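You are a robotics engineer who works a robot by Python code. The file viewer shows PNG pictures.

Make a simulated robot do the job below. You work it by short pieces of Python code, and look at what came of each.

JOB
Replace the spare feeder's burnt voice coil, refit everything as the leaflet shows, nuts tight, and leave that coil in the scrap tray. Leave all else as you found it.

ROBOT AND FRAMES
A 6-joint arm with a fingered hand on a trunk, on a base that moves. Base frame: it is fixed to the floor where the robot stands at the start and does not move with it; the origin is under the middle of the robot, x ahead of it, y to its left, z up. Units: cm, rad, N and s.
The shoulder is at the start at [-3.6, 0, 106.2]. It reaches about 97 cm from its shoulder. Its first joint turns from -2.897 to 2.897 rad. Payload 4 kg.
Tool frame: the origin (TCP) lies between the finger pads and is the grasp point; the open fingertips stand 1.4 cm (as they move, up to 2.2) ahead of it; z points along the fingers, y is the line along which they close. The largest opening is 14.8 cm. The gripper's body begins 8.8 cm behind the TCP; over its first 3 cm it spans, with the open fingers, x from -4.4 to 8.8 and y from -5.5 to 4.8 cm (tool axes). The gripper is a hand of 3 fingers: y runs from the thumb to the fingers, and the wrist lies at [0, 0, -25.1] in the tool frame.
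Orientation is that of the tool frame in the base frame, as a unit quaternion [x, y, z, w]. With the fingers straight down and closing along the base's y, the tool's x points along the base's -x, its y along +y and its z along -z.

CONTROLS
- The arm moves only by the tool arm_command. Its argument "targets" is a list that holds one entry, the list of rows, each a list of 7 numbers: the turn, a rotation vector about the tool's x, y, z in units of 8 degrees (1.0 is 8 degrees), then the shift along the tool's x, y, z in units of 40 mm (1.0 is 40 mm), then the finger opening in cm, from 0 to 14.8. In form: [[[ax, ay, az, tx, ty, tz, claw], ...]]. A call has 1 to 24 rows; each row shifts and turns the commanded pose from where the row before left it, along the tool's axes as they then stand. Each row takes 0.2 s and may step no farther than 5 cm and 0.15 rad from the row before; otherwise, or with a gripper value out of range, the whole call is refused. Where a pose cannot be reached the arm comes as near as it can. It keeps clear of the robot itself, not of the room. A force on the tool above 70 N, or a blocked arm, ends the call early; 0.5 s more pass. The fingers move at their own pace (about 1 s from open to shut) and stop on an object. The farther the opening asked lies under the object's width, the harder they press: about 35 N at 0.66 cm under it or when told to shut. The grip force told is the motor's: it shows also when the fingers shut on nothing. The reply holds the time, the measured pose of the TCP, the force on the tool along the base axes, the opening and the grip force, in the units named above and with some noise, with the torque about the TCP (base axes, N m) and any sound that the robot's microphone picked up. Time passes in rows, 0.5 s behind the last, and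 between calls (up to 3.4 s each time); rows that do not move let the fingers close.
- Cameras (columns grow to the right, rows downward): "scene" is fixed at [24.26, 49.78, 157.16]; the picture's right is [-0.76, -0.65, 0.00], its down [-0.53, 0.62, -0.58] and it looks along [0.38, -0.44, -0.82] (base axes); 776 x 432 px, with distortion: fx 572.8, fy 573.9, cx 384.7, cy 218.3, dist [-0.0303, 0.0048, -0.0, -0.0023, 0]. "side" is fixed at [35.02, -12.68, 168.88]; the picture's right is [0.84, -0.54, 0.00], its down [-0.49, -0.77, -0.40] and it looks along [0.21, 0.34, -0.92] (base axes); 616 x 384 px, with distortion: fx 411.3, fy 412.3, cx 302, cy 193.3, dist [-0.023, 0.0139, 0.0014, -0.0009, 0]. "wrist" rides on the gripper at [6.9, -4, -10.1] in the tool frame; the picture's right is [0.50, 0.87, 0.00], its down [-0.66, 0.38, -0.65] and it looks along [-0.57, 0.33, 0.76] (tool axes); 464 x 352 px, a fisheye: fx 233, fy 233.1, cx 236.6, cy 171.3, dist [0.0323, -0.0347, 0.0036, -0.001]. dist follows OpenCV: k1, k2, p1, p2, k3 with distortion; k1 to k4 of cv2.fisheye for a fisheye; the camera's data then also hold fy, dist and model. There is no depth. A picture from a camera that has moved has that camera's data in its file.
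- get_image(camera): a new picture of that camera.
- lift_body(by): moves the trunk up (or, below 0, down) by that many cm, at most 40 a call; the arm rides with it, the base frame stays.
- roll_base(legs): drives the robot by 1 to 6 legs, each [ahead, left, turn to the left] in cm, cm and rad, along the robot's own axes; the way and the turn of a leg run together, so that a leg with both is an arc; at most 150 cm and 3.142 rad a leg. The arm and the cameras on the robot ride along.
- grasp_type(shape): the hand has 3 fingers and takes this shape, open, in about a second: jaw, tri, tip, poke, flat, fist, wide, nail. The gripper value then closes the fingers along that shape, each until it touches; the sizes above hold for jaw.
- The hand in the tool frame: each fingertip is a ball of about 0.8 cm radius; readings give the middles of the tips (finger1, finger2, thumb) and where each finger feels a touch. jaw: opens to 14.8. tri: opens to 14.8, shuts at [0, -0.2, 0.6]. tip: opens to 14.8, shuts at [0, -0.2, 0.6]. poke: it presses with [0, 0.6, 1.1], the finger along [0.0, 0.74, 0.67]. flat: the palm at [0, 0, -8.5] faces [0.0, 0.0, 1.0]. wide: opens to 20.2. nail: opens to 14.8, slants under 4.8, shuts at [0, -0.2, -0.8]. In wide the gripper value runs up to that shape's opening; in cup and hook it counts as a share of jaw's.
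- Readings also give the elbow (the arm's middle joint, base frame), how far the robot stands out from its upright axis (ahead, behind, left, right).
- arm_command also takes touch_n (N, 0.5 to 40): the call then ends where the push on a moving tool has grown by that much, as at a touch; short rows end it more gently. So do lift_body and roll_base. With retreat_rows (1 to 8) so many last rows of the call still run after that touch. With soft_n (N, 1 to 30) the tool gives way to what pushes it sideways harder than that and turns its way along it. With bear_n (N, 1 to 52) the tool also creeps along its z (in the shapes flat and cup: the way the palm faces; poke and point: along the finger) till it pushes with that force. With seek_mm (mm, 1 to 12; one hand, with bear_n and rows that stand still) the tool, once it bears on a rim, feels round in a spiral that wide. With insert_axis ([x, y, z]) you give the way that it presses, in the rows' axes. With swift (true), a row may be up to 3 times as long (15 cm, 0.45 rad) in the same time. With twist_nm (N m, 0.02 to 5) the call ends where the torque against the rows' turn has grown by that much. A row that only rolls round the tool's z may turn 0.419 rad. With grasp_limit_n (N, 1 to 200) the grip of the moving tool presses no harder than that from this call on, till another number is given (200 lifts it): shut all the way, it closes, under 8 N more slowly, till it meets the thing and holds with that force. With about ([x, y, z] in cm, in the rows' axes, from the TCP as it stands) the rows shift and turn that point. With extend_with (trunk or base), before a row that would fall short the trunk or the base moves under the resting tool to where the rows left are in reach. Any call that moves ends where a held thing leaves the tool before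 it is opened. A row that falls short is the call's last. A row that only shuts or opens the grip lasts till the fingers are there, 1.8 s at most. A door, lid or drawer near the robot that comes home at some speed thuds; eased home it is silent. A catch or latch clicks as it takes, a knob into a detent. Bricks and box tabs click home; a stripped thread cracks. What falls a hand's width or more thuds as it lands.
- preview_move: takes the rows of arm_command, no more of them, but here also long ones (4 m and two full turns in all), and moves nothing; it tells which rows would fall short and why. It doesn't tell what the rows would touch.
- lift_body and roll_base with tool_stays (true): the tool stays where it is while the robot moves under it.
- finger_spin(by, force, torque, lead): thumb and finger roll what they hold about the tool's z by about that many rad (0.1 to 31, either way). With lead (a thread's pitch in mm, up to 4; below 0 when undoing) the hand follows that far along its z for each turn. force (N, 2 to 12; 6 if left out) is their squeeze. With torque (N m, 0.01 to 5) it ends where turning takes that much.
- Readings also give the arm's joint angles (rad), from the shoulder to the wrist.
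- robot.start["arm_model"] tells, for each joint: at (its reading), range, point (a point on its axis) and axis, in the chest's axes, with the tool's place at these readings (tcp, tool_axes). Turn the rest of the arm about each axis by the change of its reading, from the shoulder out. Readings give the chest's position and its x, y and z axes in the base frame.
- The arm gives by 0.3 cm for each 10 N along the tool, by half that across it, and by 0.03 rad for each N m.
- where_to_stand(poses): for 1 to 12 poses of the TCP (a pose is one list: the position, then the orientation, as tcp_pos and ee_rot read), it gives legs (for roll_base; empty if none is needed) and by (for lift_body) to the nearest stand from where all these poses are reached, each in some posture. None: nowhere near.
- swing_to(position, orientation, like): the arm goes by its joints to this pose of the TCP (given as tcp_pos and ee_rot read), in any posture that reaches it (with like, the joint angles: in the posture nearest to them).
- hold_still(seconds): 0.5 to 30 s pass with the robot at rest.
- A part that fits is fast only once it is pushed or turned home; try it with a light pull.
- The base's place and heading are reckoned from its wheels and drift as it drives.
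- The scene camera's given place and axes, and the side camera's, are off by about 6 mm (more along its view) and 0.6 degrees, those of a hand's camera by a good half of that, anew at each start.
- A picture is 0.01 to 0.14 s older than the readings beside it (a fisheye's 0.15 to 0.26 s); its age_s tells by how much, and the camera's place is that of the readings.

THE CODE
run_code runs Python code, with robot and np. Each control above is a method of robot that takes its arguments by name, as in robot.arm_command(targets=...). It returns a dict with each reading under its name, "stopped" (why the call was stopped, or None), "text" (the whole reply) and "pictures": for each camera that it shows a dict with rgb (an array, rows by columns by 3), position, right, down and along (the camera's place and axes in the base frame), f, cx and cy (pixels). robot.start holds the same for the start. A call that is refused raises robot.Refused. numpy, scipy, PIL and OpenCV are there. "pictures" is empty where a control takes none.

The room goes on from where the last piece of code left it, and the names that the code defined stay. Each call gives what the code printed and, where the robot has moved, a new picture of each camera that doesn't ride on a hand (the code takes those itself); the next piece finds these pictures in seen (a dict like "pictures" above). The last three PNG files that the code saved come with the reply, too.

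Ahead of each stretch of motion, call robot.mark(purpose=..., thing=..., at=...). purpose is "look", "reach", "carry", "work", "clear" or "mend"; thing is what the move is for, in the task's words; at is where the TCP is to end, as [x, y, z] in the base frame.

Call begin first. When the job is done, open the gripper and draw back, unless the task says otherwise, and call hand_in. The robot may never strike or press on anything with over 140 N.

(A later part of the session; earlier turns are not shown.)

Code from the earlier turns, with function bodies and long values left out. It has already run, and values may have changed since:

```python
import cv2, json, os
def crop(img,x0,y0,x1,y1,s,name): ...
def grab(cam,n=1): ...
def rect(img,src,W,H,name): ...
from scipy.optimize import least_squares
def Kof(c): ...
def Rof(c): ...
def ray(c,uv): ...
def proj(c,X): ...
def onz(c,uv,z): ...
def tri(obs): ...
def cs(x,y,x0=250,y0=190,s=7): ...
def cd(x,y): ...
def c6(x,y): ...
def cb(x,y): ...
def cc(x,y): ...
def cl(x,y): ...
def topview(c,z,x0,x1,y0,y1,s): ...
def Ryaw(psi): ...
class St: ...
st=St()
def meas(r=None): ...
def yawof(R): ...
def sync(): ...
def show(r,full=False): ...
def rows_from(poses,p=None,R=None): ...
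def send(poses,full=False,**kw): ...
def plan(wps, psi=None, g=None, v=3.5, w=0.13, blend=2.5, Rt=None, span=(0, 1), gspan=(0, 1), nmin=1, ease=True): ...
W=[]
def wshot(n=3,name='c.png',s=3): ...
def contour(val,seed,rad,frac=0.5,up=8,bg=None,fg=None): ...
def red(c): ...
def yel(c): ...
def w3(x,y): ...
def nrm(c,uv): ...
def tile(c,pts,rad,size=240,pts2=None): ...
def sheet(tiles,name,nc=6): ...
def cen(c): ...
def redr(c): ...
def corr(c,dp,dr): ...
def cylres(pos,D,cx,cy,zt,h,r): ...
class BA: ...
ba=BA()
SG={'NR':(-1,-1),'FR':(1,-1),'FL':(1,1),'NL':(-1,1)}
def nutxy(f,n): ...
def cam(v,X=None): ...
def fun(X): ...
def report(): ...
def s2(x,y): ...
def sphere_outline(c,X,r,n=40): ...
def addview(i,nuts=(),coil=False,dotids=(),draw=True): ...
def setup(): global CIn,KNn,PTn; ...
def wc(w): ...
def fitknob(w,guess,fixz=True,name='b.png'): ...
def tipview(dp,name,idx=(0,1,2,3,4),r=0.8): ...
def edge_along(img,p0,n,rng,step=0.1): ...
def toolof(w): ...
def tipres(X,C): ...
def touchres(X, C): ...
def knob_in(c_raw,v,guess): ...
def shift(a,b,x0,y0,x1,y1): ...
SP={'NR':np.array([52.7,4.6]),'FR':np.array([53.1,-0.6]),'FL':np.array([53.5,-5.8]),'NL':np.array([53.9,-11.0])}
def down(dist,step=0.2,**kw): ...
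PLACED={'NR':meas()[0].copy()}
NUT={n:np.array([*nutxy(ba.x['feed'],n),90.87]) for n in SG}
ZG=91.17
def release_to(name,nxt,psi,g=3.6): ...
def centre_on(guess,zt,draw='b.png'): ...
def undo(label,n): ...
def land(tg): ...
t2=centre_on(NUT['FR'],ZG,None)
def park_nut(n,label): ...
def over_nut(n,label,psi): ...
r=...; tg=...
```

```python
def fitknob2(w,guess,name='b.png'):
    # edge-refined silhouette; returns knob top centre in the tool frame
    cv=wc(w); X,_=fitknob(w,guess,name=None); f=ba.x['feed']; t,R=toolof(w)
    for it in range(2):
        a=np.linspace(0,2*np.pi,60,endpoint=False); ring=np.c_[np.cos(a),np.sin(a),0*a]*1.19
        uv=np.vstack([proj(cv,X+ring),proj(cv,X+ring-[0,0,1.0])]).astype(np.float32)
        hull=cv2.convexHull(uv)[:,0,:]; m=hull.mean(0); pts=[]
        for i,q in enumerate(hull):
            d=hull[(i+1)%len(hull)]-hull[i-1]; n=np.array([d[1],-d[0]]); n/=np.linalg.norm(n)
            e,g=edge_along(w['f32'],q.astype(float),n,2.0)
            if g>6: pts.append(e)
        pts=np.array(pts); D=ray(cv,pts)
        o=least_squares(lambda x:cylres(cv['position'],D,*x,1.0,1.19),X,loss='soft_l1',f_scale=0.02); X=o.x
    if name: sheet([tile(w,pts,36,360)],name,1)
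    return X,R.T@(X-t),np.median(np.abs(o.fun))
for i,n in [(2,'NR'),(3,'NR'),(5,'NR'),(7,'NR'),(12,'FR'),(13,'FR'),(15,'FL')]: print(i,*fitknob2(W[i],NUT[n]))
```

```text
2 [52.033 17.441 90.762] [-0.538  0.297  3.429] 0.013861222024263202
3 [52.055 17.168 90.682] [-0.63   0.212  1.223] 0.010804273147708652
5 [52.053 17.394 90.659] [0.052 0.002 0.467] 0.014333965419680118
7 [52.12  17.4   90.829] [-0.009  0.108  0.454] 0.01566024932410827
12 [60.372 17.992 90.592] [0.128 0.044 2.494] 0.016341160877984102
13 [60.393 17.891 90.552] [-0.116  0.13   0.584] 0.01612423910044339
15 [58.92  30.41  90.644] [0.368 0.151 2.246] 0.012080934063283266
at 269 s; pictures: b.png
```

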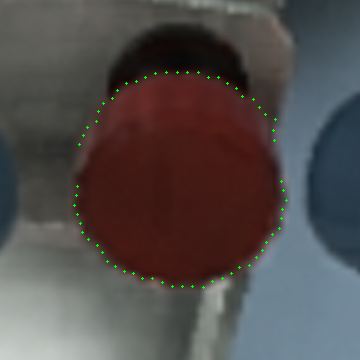

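```python
REF=np.array([0.03,0.0,0.45])
def knob_delta(guess,name='b.png'):
    w=wshot(4); X,k,e=fitknob2(w,guess,name); print('knob',X,'in tool',k,'e %.3f'%e); return st.R@(k-REF)
d=st.R@(np.array([0.368,0.151,2.246])-REF)
r=land(st.p+d); d=knob_delta(NUT['FL']); print(d)
if not r['stopped'] and np.linalg.norm(d[:2])<0.25 and abs(d[2])<0.25:
    r=undo('far left nut','FL'); w=wshot(3)
```

```text
t 269.9 p [59.   30.64 91.15] yaw -103.2 z [0.0, 0.0, -1.0] F [0.8, -0.2, -0.2] M [0.02, 0.0, 0.0] gap 3.67 gf 0.0 stop None ["joints allow a turn about the tool's z of: [2.269, -3.665]"]
W 16 [ 56.71  38.06 101.17]
knob [59.056 30.258 90.555] in tool [-0.058  0.03   0.535] e 0.019
[ 0.008 -0.092 -0.085]
t 333.5 p [58.9  30.63 91.38] yaw 86.4 z [-0.004, -0.004, -1.0] F [0.1, -0.4, 0.1] M [0.03, 0.04, 0.01] gap 3.19 gf 0.1 stop None ['mean force: [-0.05, 0.2, -0.14]', 'fingers rolled: -15.882', 'strokes: 6']
  tips [[2.13, 1.16, 0.63], [-2.11, 1.14, 0.66], [0.0, -2.35, 0.62]] j [-0.475, 0.953, 0.0, 0.66, -0.086, 1.382, -2.595]
t 375.9 p [59.05 30.64 91.91] yaw 86.4 z [0.004, -0.007, -1.0] F [0.0, -0.5, -1.0] M [-0.01, 0.02, 0.0] gap 2.06 gf 10.0 stop it has come off its thread and is still held ['touch: [[1.1, 0.68, 0.6], [-1.01, 0.6, 0.52], [0.06, -1.19, 0.61]]', 'fingers rolled: -9.425', 'strokes: 4', 'stopped: it has come off its thread and is still held']
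  tips [[1.48, 0.92, 0.6], [-1.55, 0.82, 0.6], [0.0, -1.81, 0.57]] j [-0.476, 0.937, 0.0, 0.675, -0.089, 1.374, -2.594]
total -25.307000000000002
W 17 [ 62.35  23.43 102.09]
at 376 s; pictures: scene, side, b.png, c.png
```

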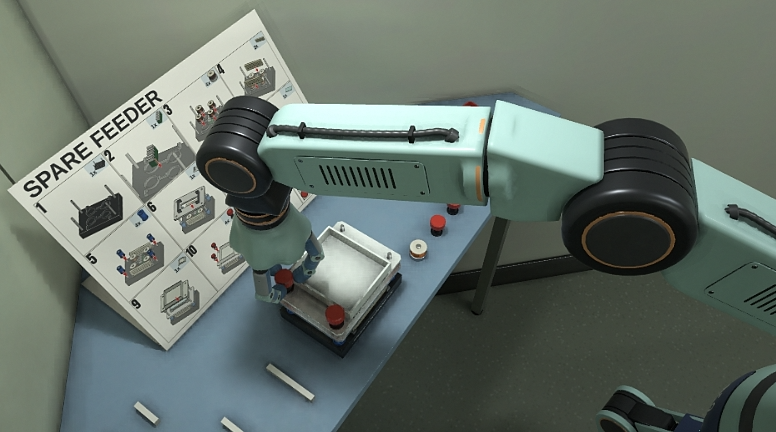

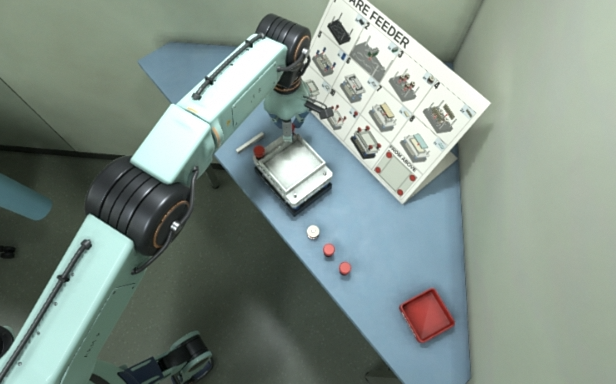

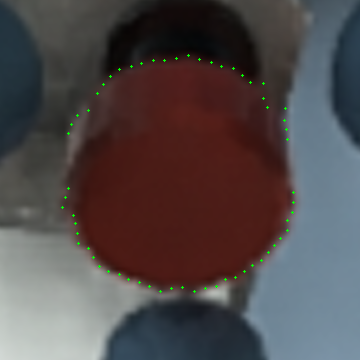

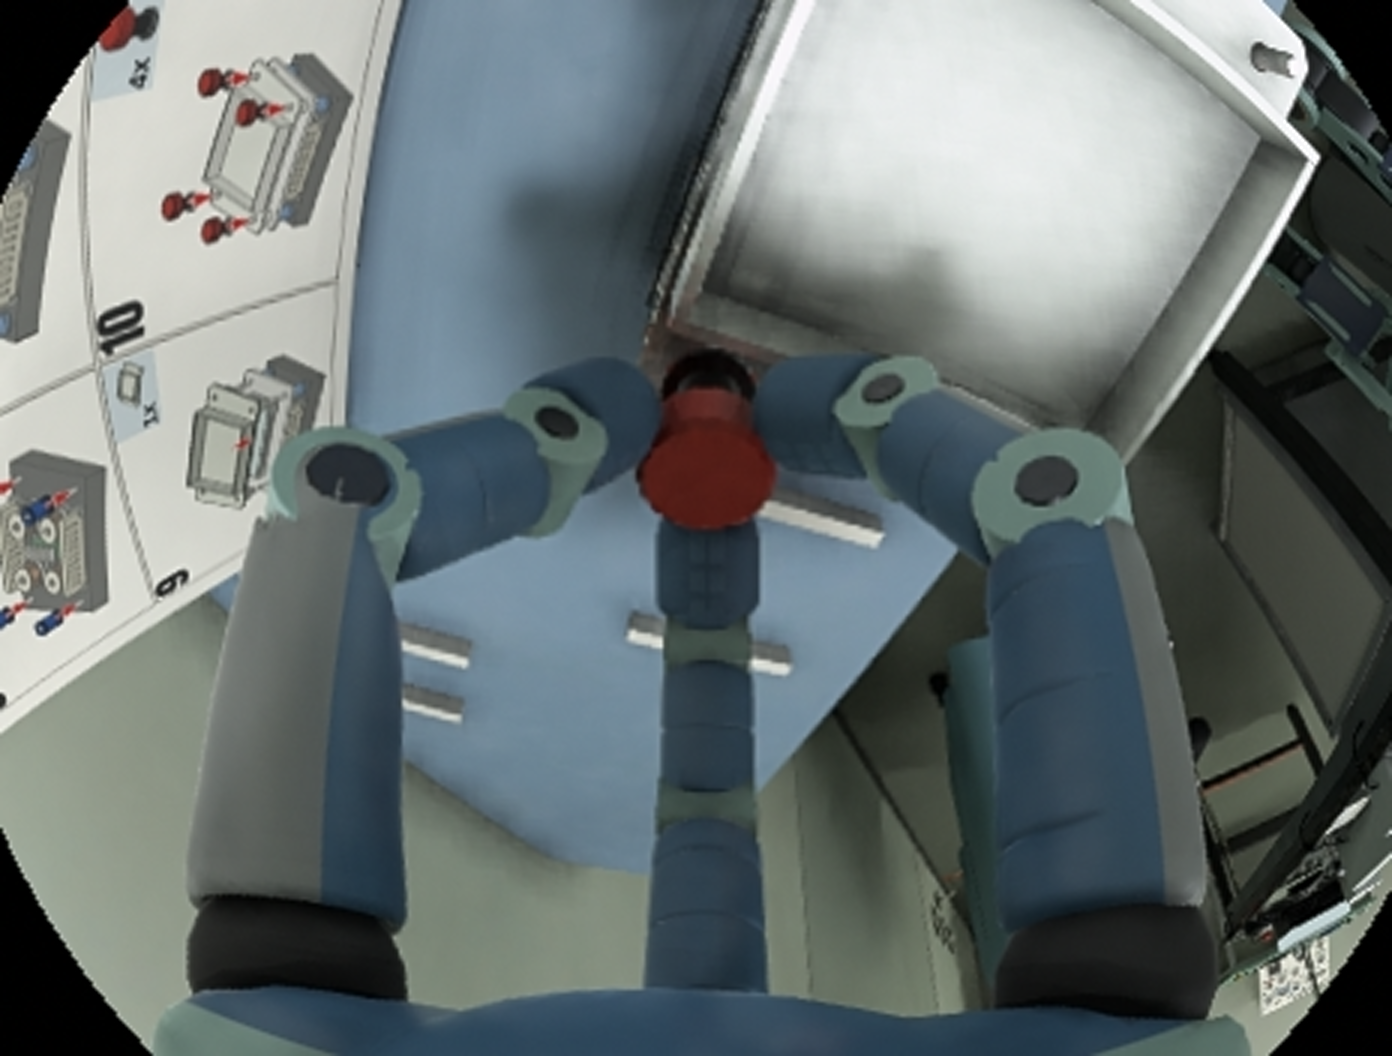

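```python
r=park_nut('FL','far left nut')
if r['stopped'] and abs(meas()[0][2]-83.25)<0.4:
    release_to('far left nut',None,None)
    NUT['NL'][:2]+=[0.15,0.2]
    r=over_nut('NL','near left nut',np.radians(-92))
    d=knob_delta(NUT['NL']); print(d)
```

```text
t 379.2 p [53.41 -5.8  83.75] yaw 36.6 z [0.004, 0.001, -1.0] F [-0.3, 0.7, -0.2] M [-0.01, 0.02, -0.02] gap 2.08 gf 8.1 stop None ['touch: [[1.12, 0.5, 0.62], [-0.99, 0.62, 0.6], [0.12, -1.26, 0.63]]', "joints allow a turn about the tool's z of: [5.236, -0.698]"]
t 380.9 p [53.54 -5.81 83.14] yaw 36.6 z [0.004, -0.001, -1.0] F [-0.3, -0.5, 1.3] M [-0.02, -0.01, 0.0] gap 2.08 gf 8.4 stop stopped in row 6: the force on the tool changed by as much as was asked; the commanded pose now lies on the row's line, as far along as the tool got ['touch: [[1.17, 0.56, 0.47], [-1.0, 0.57, 0.59], [0.13, -1.15, 0.61]]', "joints allow a turn about the tool's z of: [5.236, -0.698]", "stopped in row 6: the force on the tool changed by as much as was asked; the commanded pose now lies on the row's line, as far along as the tool got"]
  tips [[1.53, 0.96, 0.56], [-1.55, 0.82, 0.6], [0.0, -1.81, 0.57]] j [0.105, 0.634, 0.0, 1.525, 0.028, 0.806, -2.332]
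t 381.9 p [53.55 -5.81 83.11] yaw 36.6 z [0.004, 0.001, -1.0] F [1.1, 0.3, 0.4] M [0.03, -0.03, 0.0] gap 3.59 gf 0.1 stop None ['mean force: [-0.04, 0.04, 0.62]', "joints allow a turn about the tool's z of: [5.236, -0.698]"]
19
t 386.2 p [50.59 29.48 92.87] yaw -91.9 z [-0.006, 0.0, -1.0] F [0.1, 0.3, 0.1] M [0.0, -0.01, 0.03] gap 3.61 gf 0.0 stop None ["joints allow a turn about the tool's z of: [2.269, -3.491]"]
W 18 [ 46.91  36.39 103.09]
knob [50.575 29.246 90.559] in tool [-0.015 -0.064  2.429] e 0.019
[-0.065 -0.042 -1.979]
at 386 s; pictures: scene, side, c.png, b.png
```

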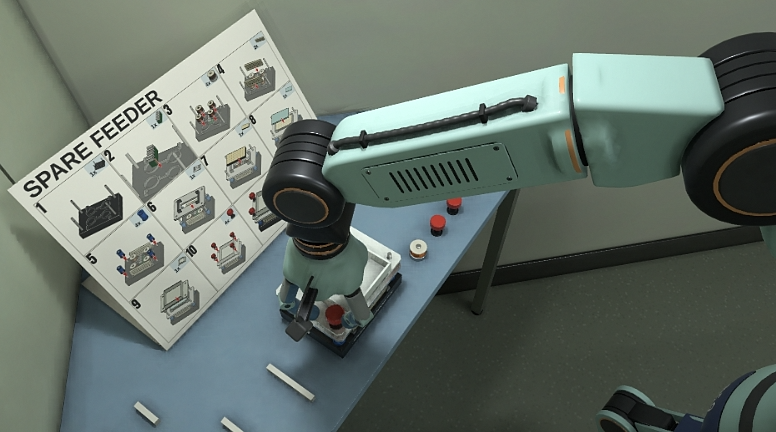

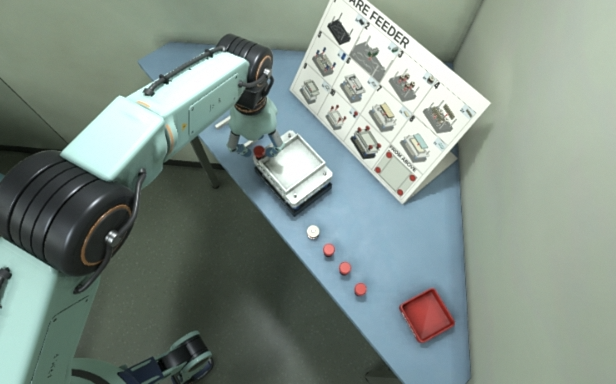

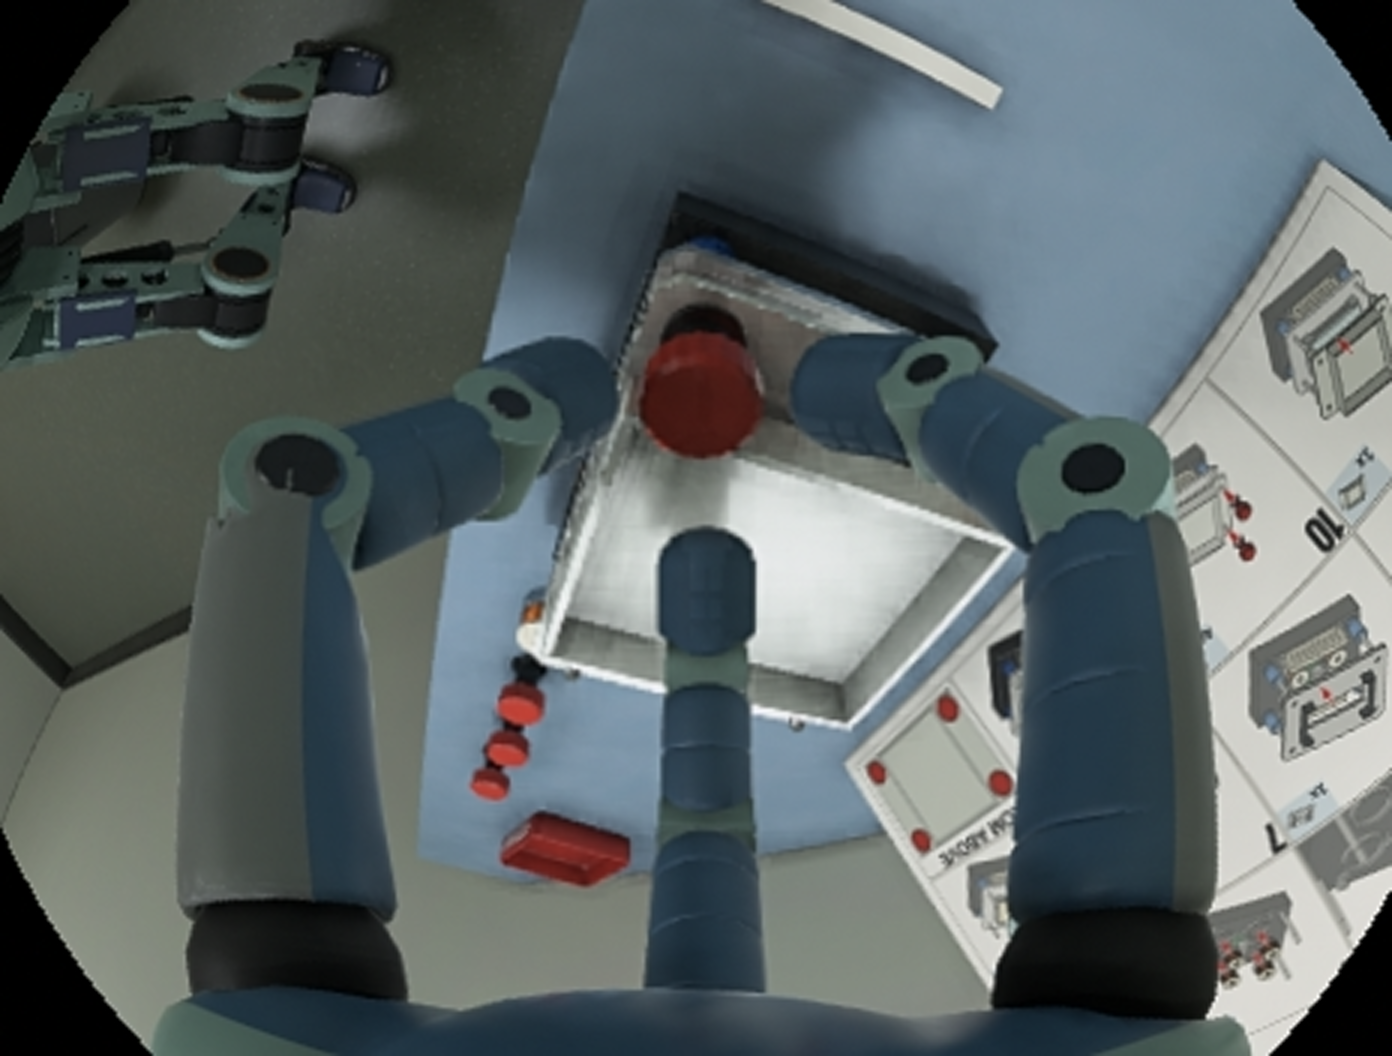

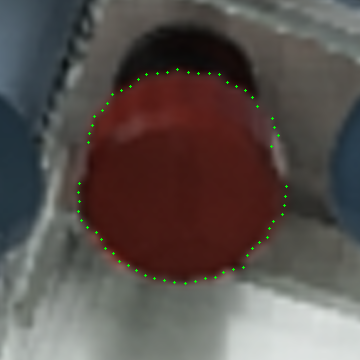

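```python
r=land(st.p+d+[0,0,0.08]); d=knob_delta(NUT['NL']); print(d)
if not r['stopped'] and np.linalg.norm(d[:2])<0.25 and abs(d[2])<0.28:
    r=undo('near left nut','NL'); w=wshot(3)
```

```text
t 387.3 p [50.81 29.5  91.09] yaw -91.9 z [-0.008, 0.0, -1.0] F [0.8, -0.3, 0.1] M [-0.01, -0.01, -0.01] gap 3.61 gf 0.1 stop None ["joints allow a turn about the tool's z of: [2.269, -3.491]"]
W 19 [ 47.06  36.42 101.31]
knob [50.836 29.314 90.406] in tool [0.027 0.068 0.79 ] e 0.015
[ 0.068 -0.005 -0.34 ]
at 387 s; pictures: scene, side, c.png, b.png
```

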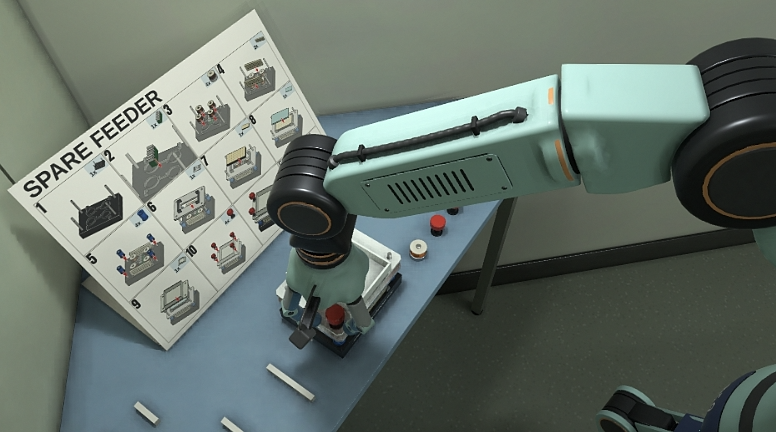

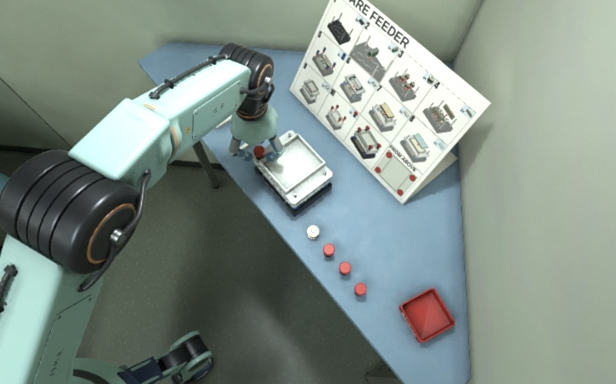

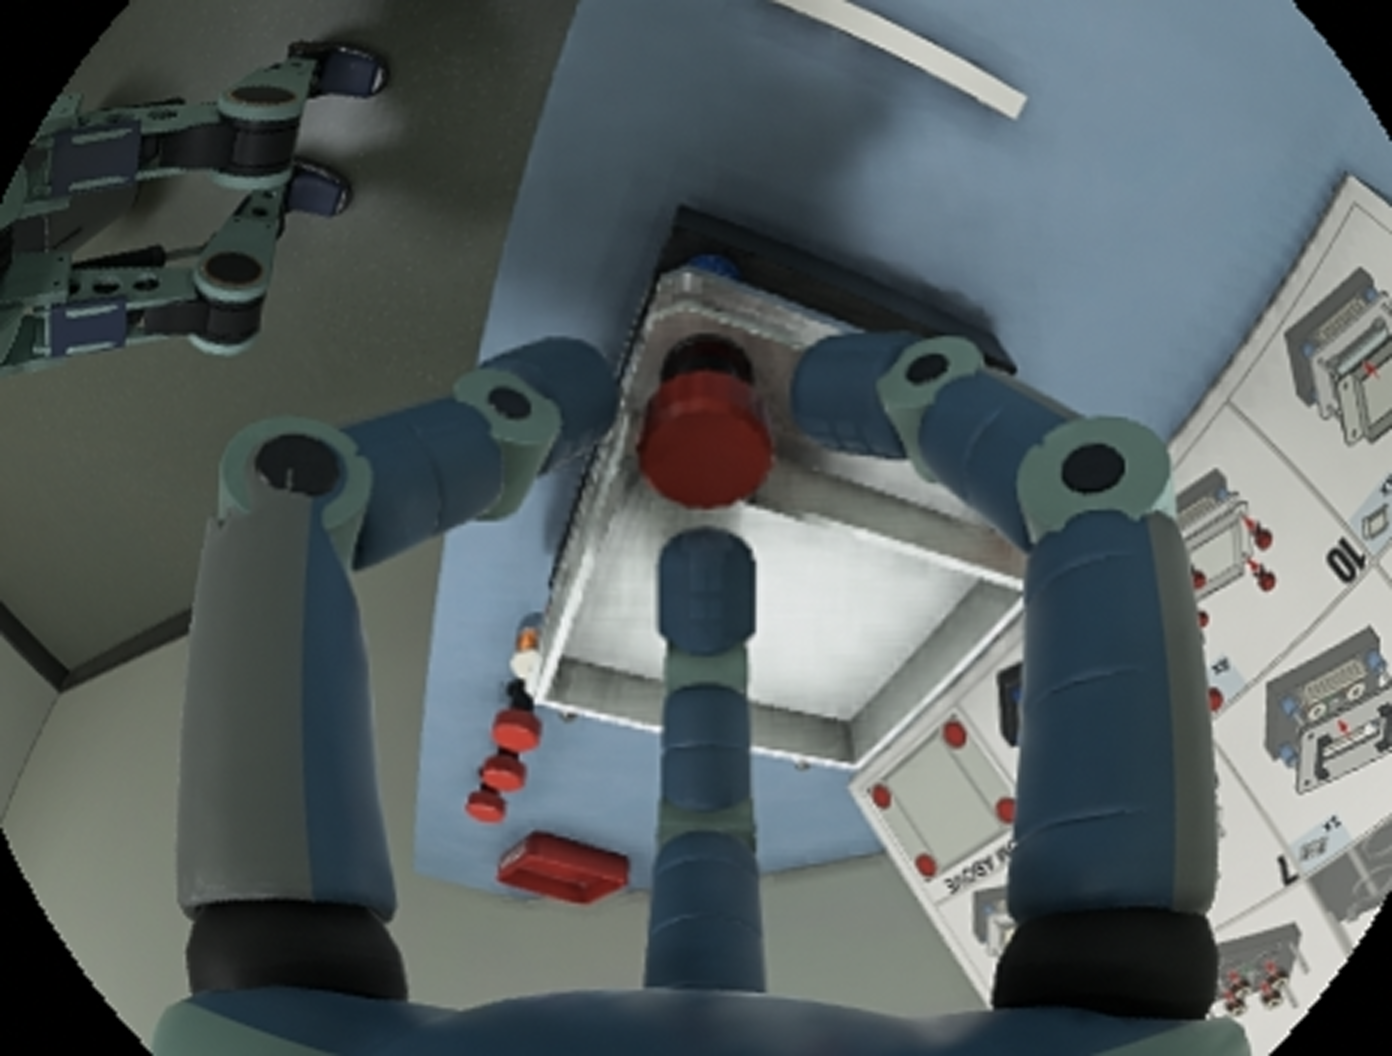

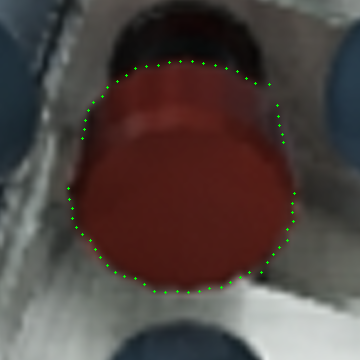

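```python
r=send([(st.p+np.array([0.0,0.06,-0.22]),st.R,st.g)],touch_n=4); d=knob_delta(NUT['NL']); print(d)
if not r['stopped'] and np.linalg.norm(d[:2])<0.3 and abs(d[2])<0.28:
    r=undo('near left nut','NL'); w=wshot(3)
```

```text
t 387.9 p [50.77 29.52 90.86] yaw -91.9 z [-0.006, 0.0, -1.0] F [-0.5, -0.2, 0.7] M [0.0, -0.01, 0.01] gap 3.61 gf 0.0 stop None ["joints allow a turn about the tool's z of: [2.269, -3.491]"]
W 20 [ 46.91  36.34 101.03]
knob [50.679 29.266 90.572] in tool [0.059 0.026 0.356] e 0.013
[0.027 0.028 0.094]
t 455.8 p [49.95 28.99 91.18] yaw 91.0 z [0.004, 0.007, -1.0] F [-0.1, 0.0, 0.2] M [0.0, 0.0, 0.01] gap 5.29 gf 0.1 stop None ['mean force: [-0.02, -0.07, 0.04]', 'fingers rolled: -12.566', 'strokes: 7']
  tips [[2.97, 1.69, 0.67], [-2.87, 1.68, 0.61], [0.05, -3.35, 0.62]] j [-0.515, 0.621, 0.0, 1.323, -0.094, 1.04, -2.602]
t 525.0 p [49.87 28.78 91.83] yaw 90.7 z [-0.001, -0.001, -1.0] F [0.4, 0.9, 0.2] M [-0.02, 0.02, 0.02] gap 2.09 gf 10.1 stop it has come off its thread and is still held ['touch: [[1.02, 0.56, 0.67], [-1.03, 0.68, 0.56], [0.03, -1.2, 0.57]]', 'fingers rolled: -15.708', 'strokes: 6', 'stopped: it has come off its thread and is still held']
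  tips [[1.53, 0.87, 0.59], [-1.66, 0.93, 0.6], [0.01, -1.73, 0.47]] j [-0.517, 0.62, 0.0, 1.306, -0.099, 1.068, -2.597]
total -28.274
W 21 [ 53.86  22.05 101.9 ]
at 525 s; pictures: scene, side, b.png, c.png
```

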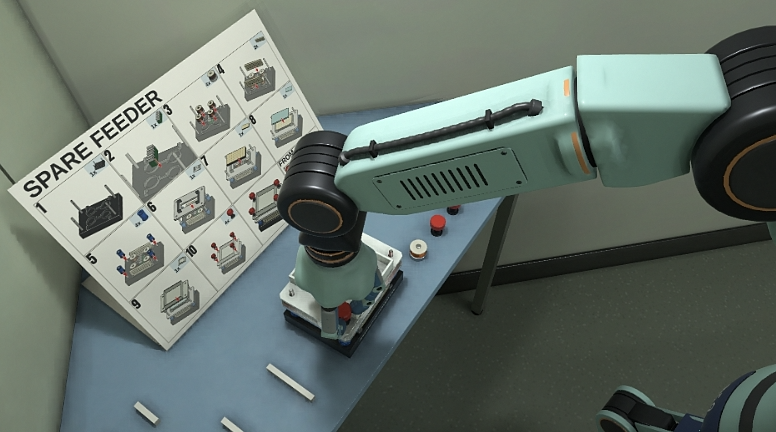

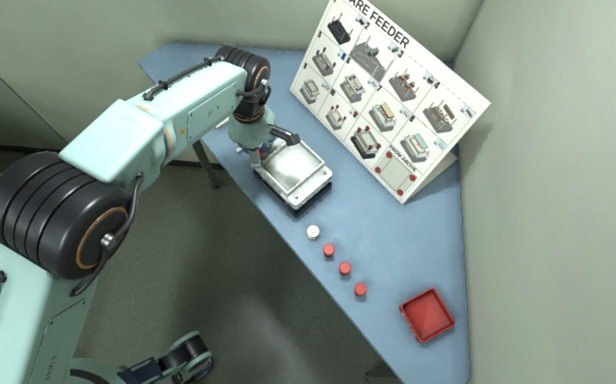

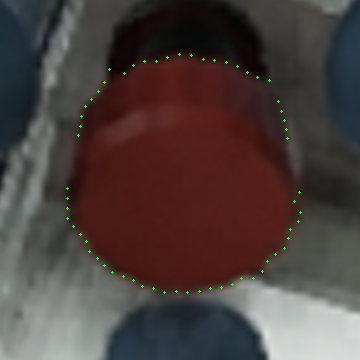

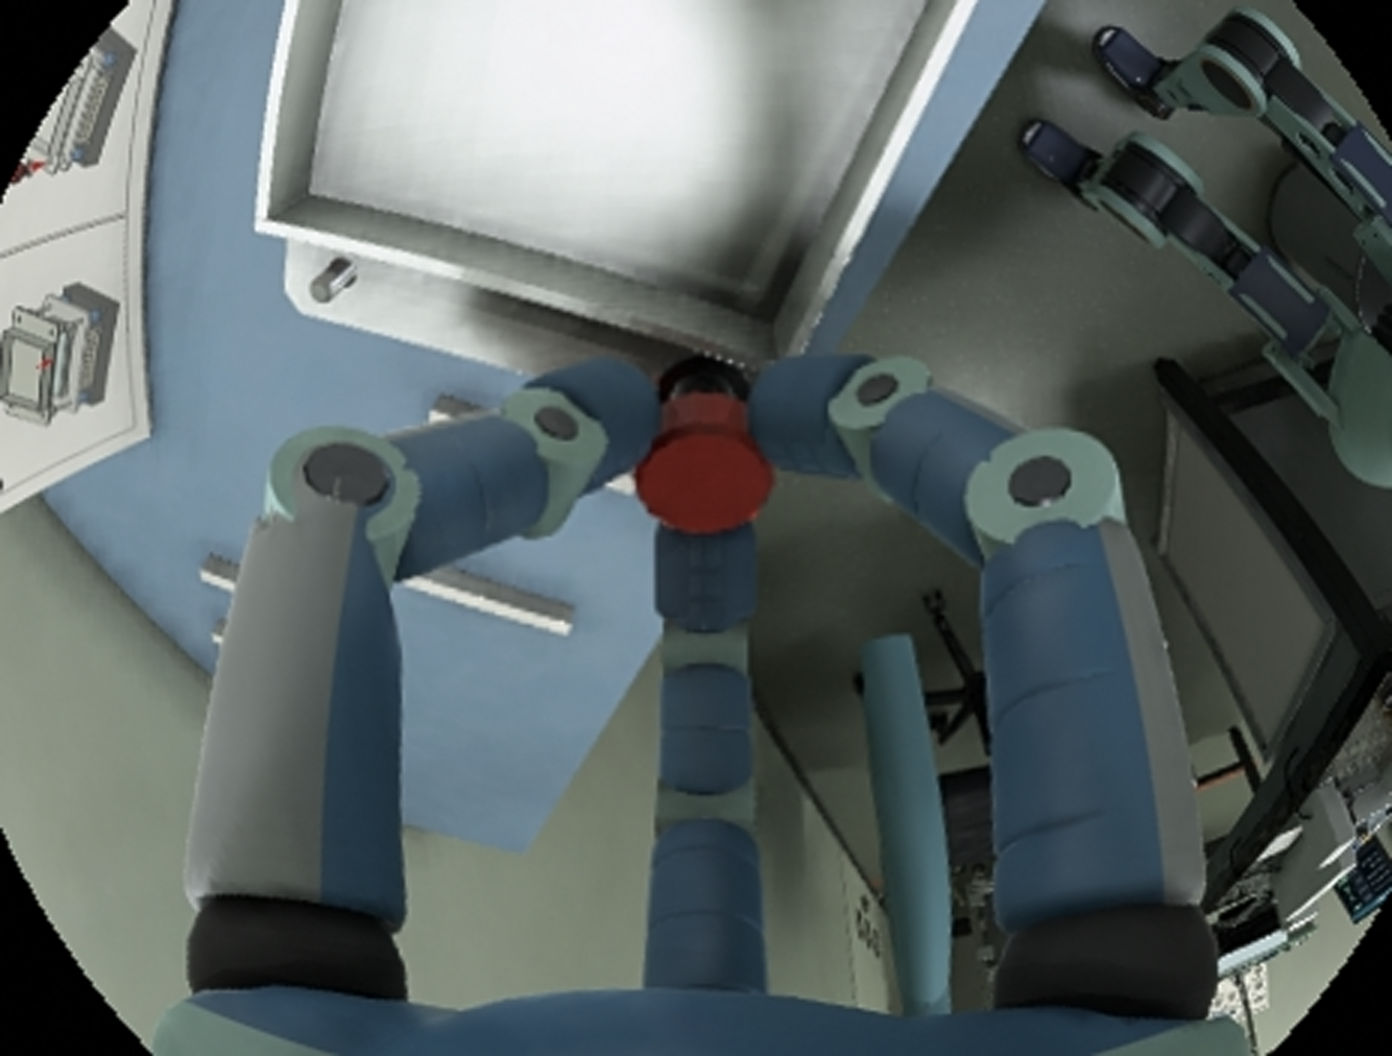

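```python
r=park_nut('NL','near left nut')
if r['stopped'] and abs(meas()[0][2]-83.25)<0.4:
    release_to('near left nut',None,None)
S11=grab('scene',12); D11=grab('side',12)
crop(S11['rgb'],250,190,450,380,7,'a.png'); crop(D11['rgb'],230,110,350,230,11,'b.png')
w=wshot(4)
```

```text
t 528.5 p [ 54.05 -10.97  83.82] yaw 36.5 z [0.0, 0.0, -1.0] F [0.1, 1.3, -0.1] M [0.0, -0.01, 0.01] gap 2.18 gf 5.5 stop None ['touch: [[0.97, 0.62, 0.58], [-1.07, 0.54, 0.48], [0.02, -1.29, 0.64]]', "joints allow a turn about the tool's z of: [5.411, -0.524]"]
t 530.3 p [ 53.94 -10.94  83.13] yaw 36.6 z [0.001, -0.002, -1.0] F [0.8, 0.8, 0.8] M [0.02, 0.04, 0.02] gap 2.19 gf 6.8 stop stopped in row 6: the force on the tool changed by as much as was asked; the commanded pose now lies on the row's line, as far along as the tool got ['touch: [[0.99, 0.63, 0.58], [-1.13, 0.61, 0.49], [-0.02, -1.32, 0.54]]', "joints allow a turn about the tool's z of: [5.411, -0.524]", "stopped in row 6: the force on the tool changed by as much as was asked; the commanded pose now lies on the row's line, as far along as the tool got"]
  tips [[1.52, 0.94, 0.58], [-1.6, 0.95, 0.5], [0.0, -1.77, 0.68]] j [0.188, 0.667, 0.0, 1.461, 0.042, 0.843, -2.423]
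t 531.2 p [ 54.07 -10.97  83.23] yaw 36.6 z [0.001, -0.002, -1.0] F [0.5, 0.1, -0.2] M [0.02, 0.0, 0.01] gap 3.6 gf 0.0 stop None ['mean force: [0.34, 0.33, 0.65]', "joints allow a turn about the tool's z of: [5.411, -0.524]"]
W 22 [ 50.73 -18.25  93.33]
at 531 s; pictures: scene, side, a.png, b.png, c.png
```

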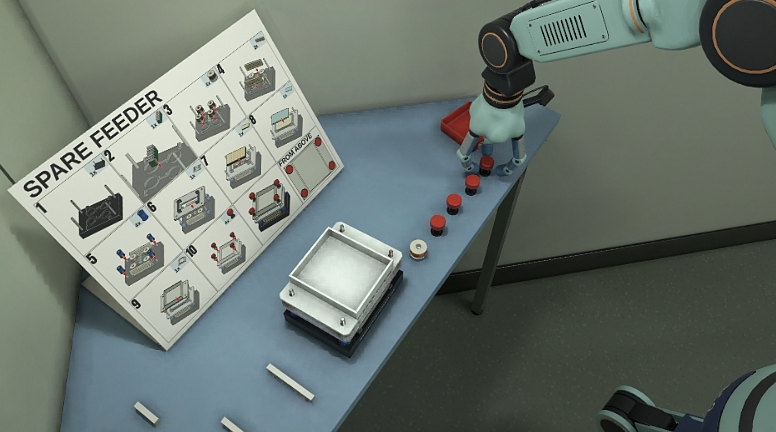

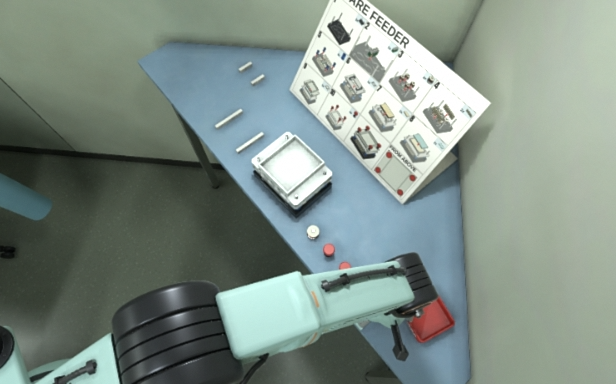

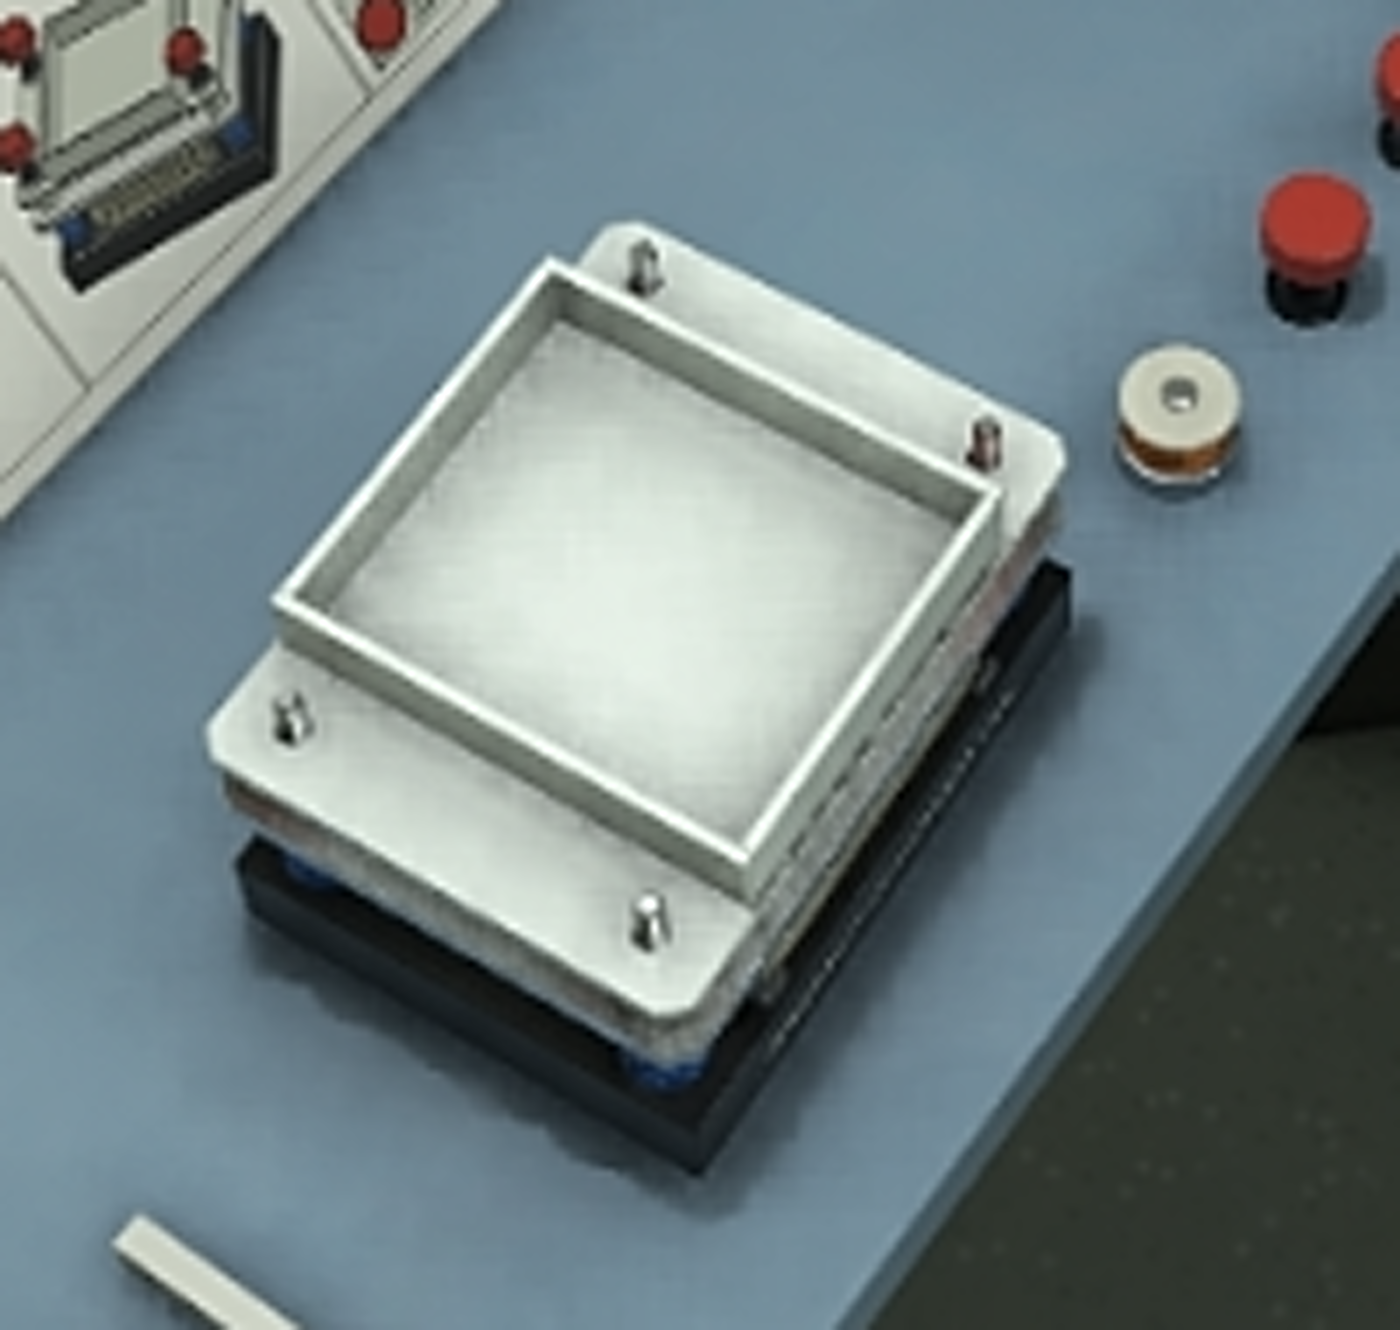

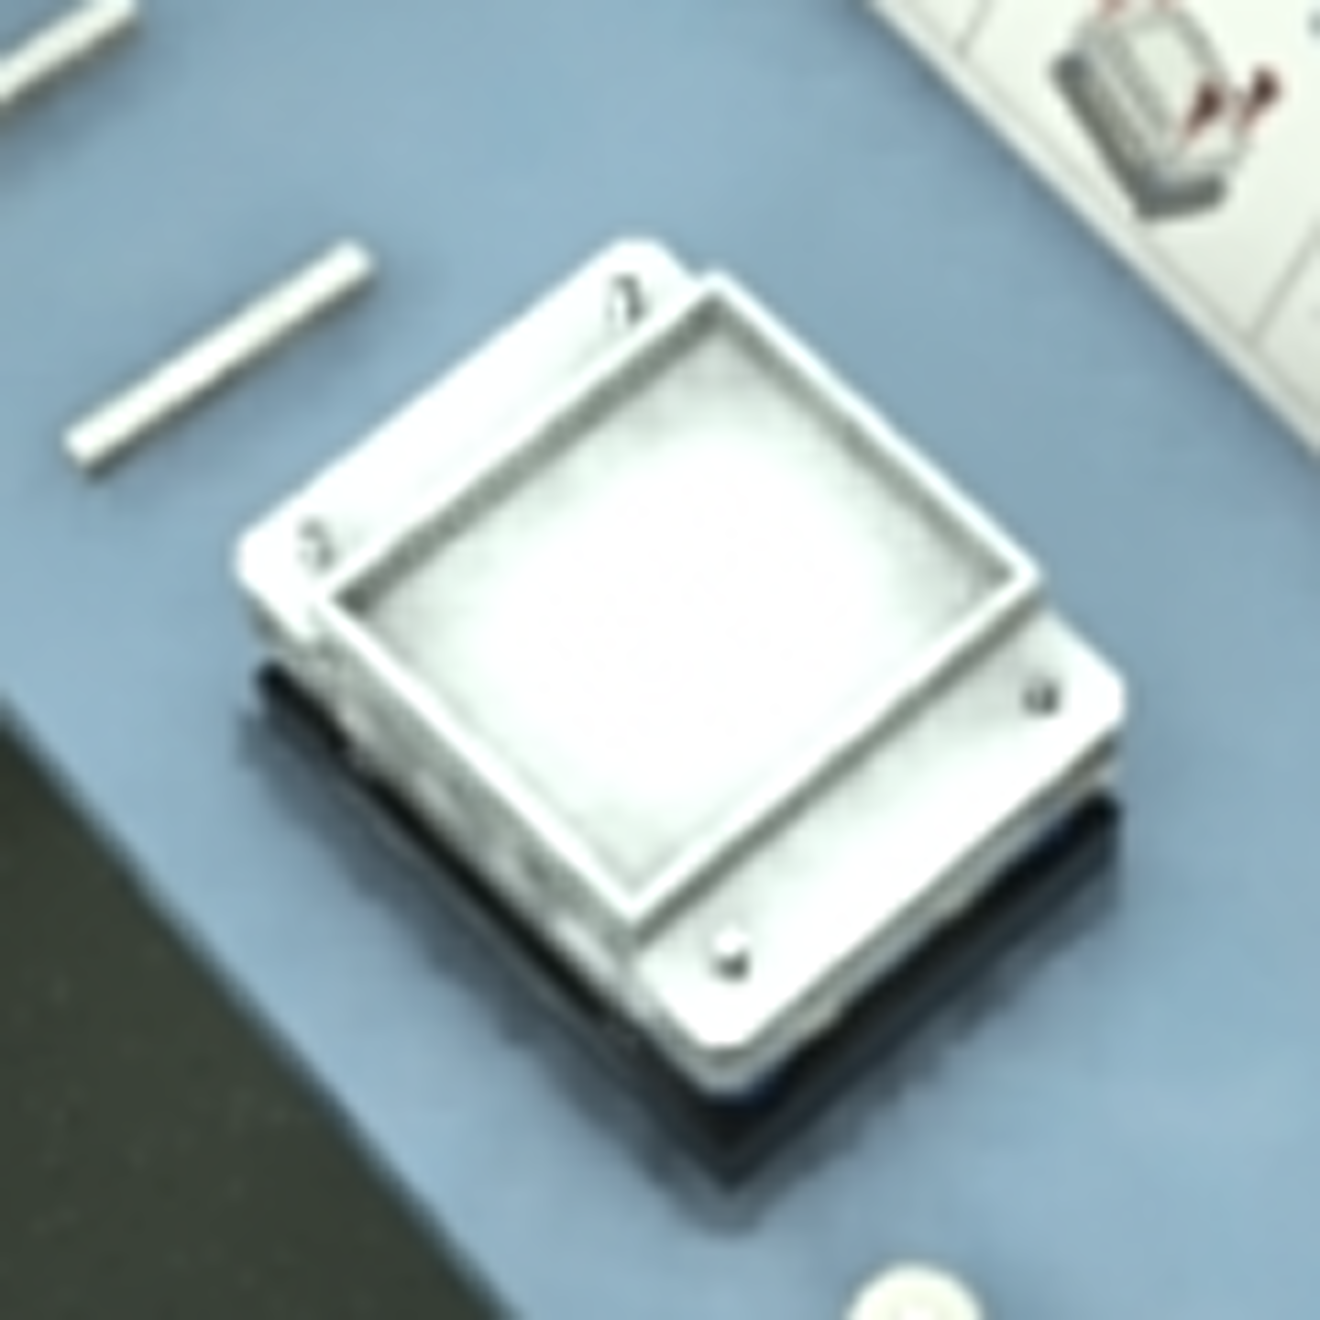

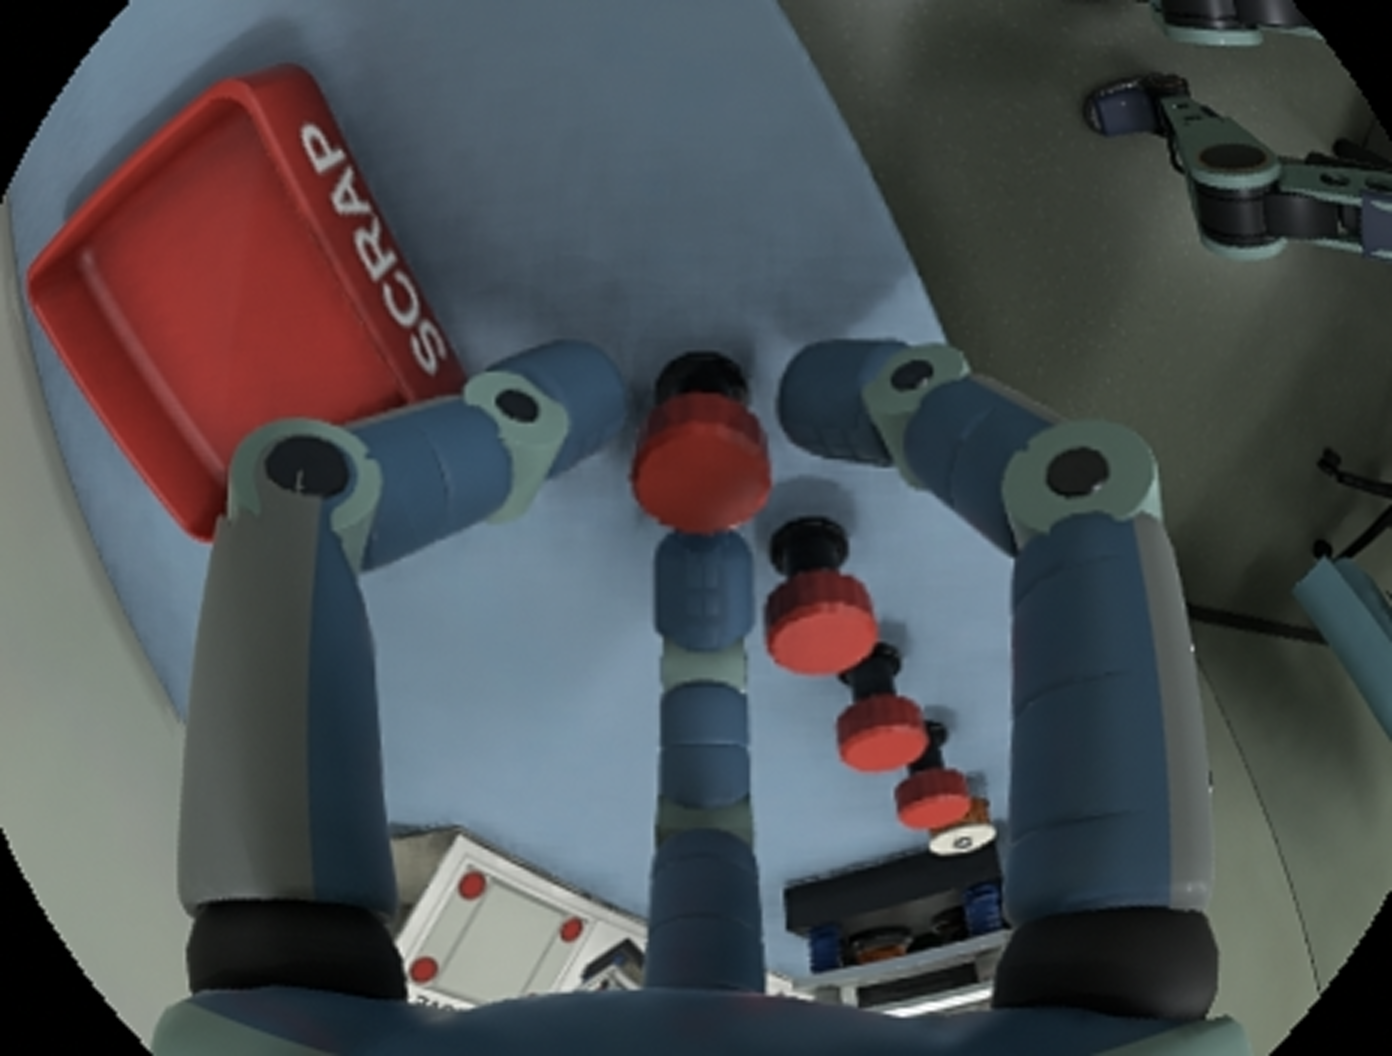

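```python
def SC(c): return corr(c,ba.x['S'][:3],ba.x['S'][3:])
def DC(c): return corr(c,ba.x['D'][:3],ba.x['D'][3:])
def d11(x,y): return cs(x,y,230,110,11)
rim={'FR':(cs(549,257),d11(1046,574)),'NR':(cs(1002,489),d11(630,922)),'NL':(cs(745,866),d11(310,598)),'FL':(cs(270,599),d11(716,266))}
RP={}
for k,(a,b) in rim.items():
    RP[k]=tri([(SC(S11),a),(DC(D11),b)])[0]; print(k,RP[k],onz(SC(S11),a,89.65))
RP={k:onz(SC(S11),rim[k][0],89.65) for k in rim}
c0=np.mean(list(RP.values()),0); du=(RP['FR']-RP['NR']+RP['FL']-RP['NL'])/2; dv=(RP['NL']-RP['NR']+RP['FL']-RP['FR'])/2
print(c0,np.linalg.norm(du),np.linalg.norm(dv),np.degrees(np.arctan2(du[1],du[0])),np.degrees(np.arctan2(dv[1],dv[0]))-90)
crop(W[11]['rgb'],240,210,350,340,11,'a.png'); crop(W[10]['rgb'],240,200,350,335,11,'b.png'); crop(W[22]['rgb'],250,270,345,345,14,'c.png')
```

```text
FR [61.276 19.945 89.508] [61.156 20.004 89.65 ]
NR [50.658 18.036 89.649] [50.672 18.038 89.65 ]
NL [48.998 27.195 89.523] [48.905 27.231 89.65 ]
FL [59.562 29.186 89.661] [59.556 29.181 89.65 ]
[55.072 23.613 89.65 ] 10.746965842377687 9.338184091252165 10.499524423864568 10.385709389095965
at 531 s; pictures: a.png, b.png, c.png
```

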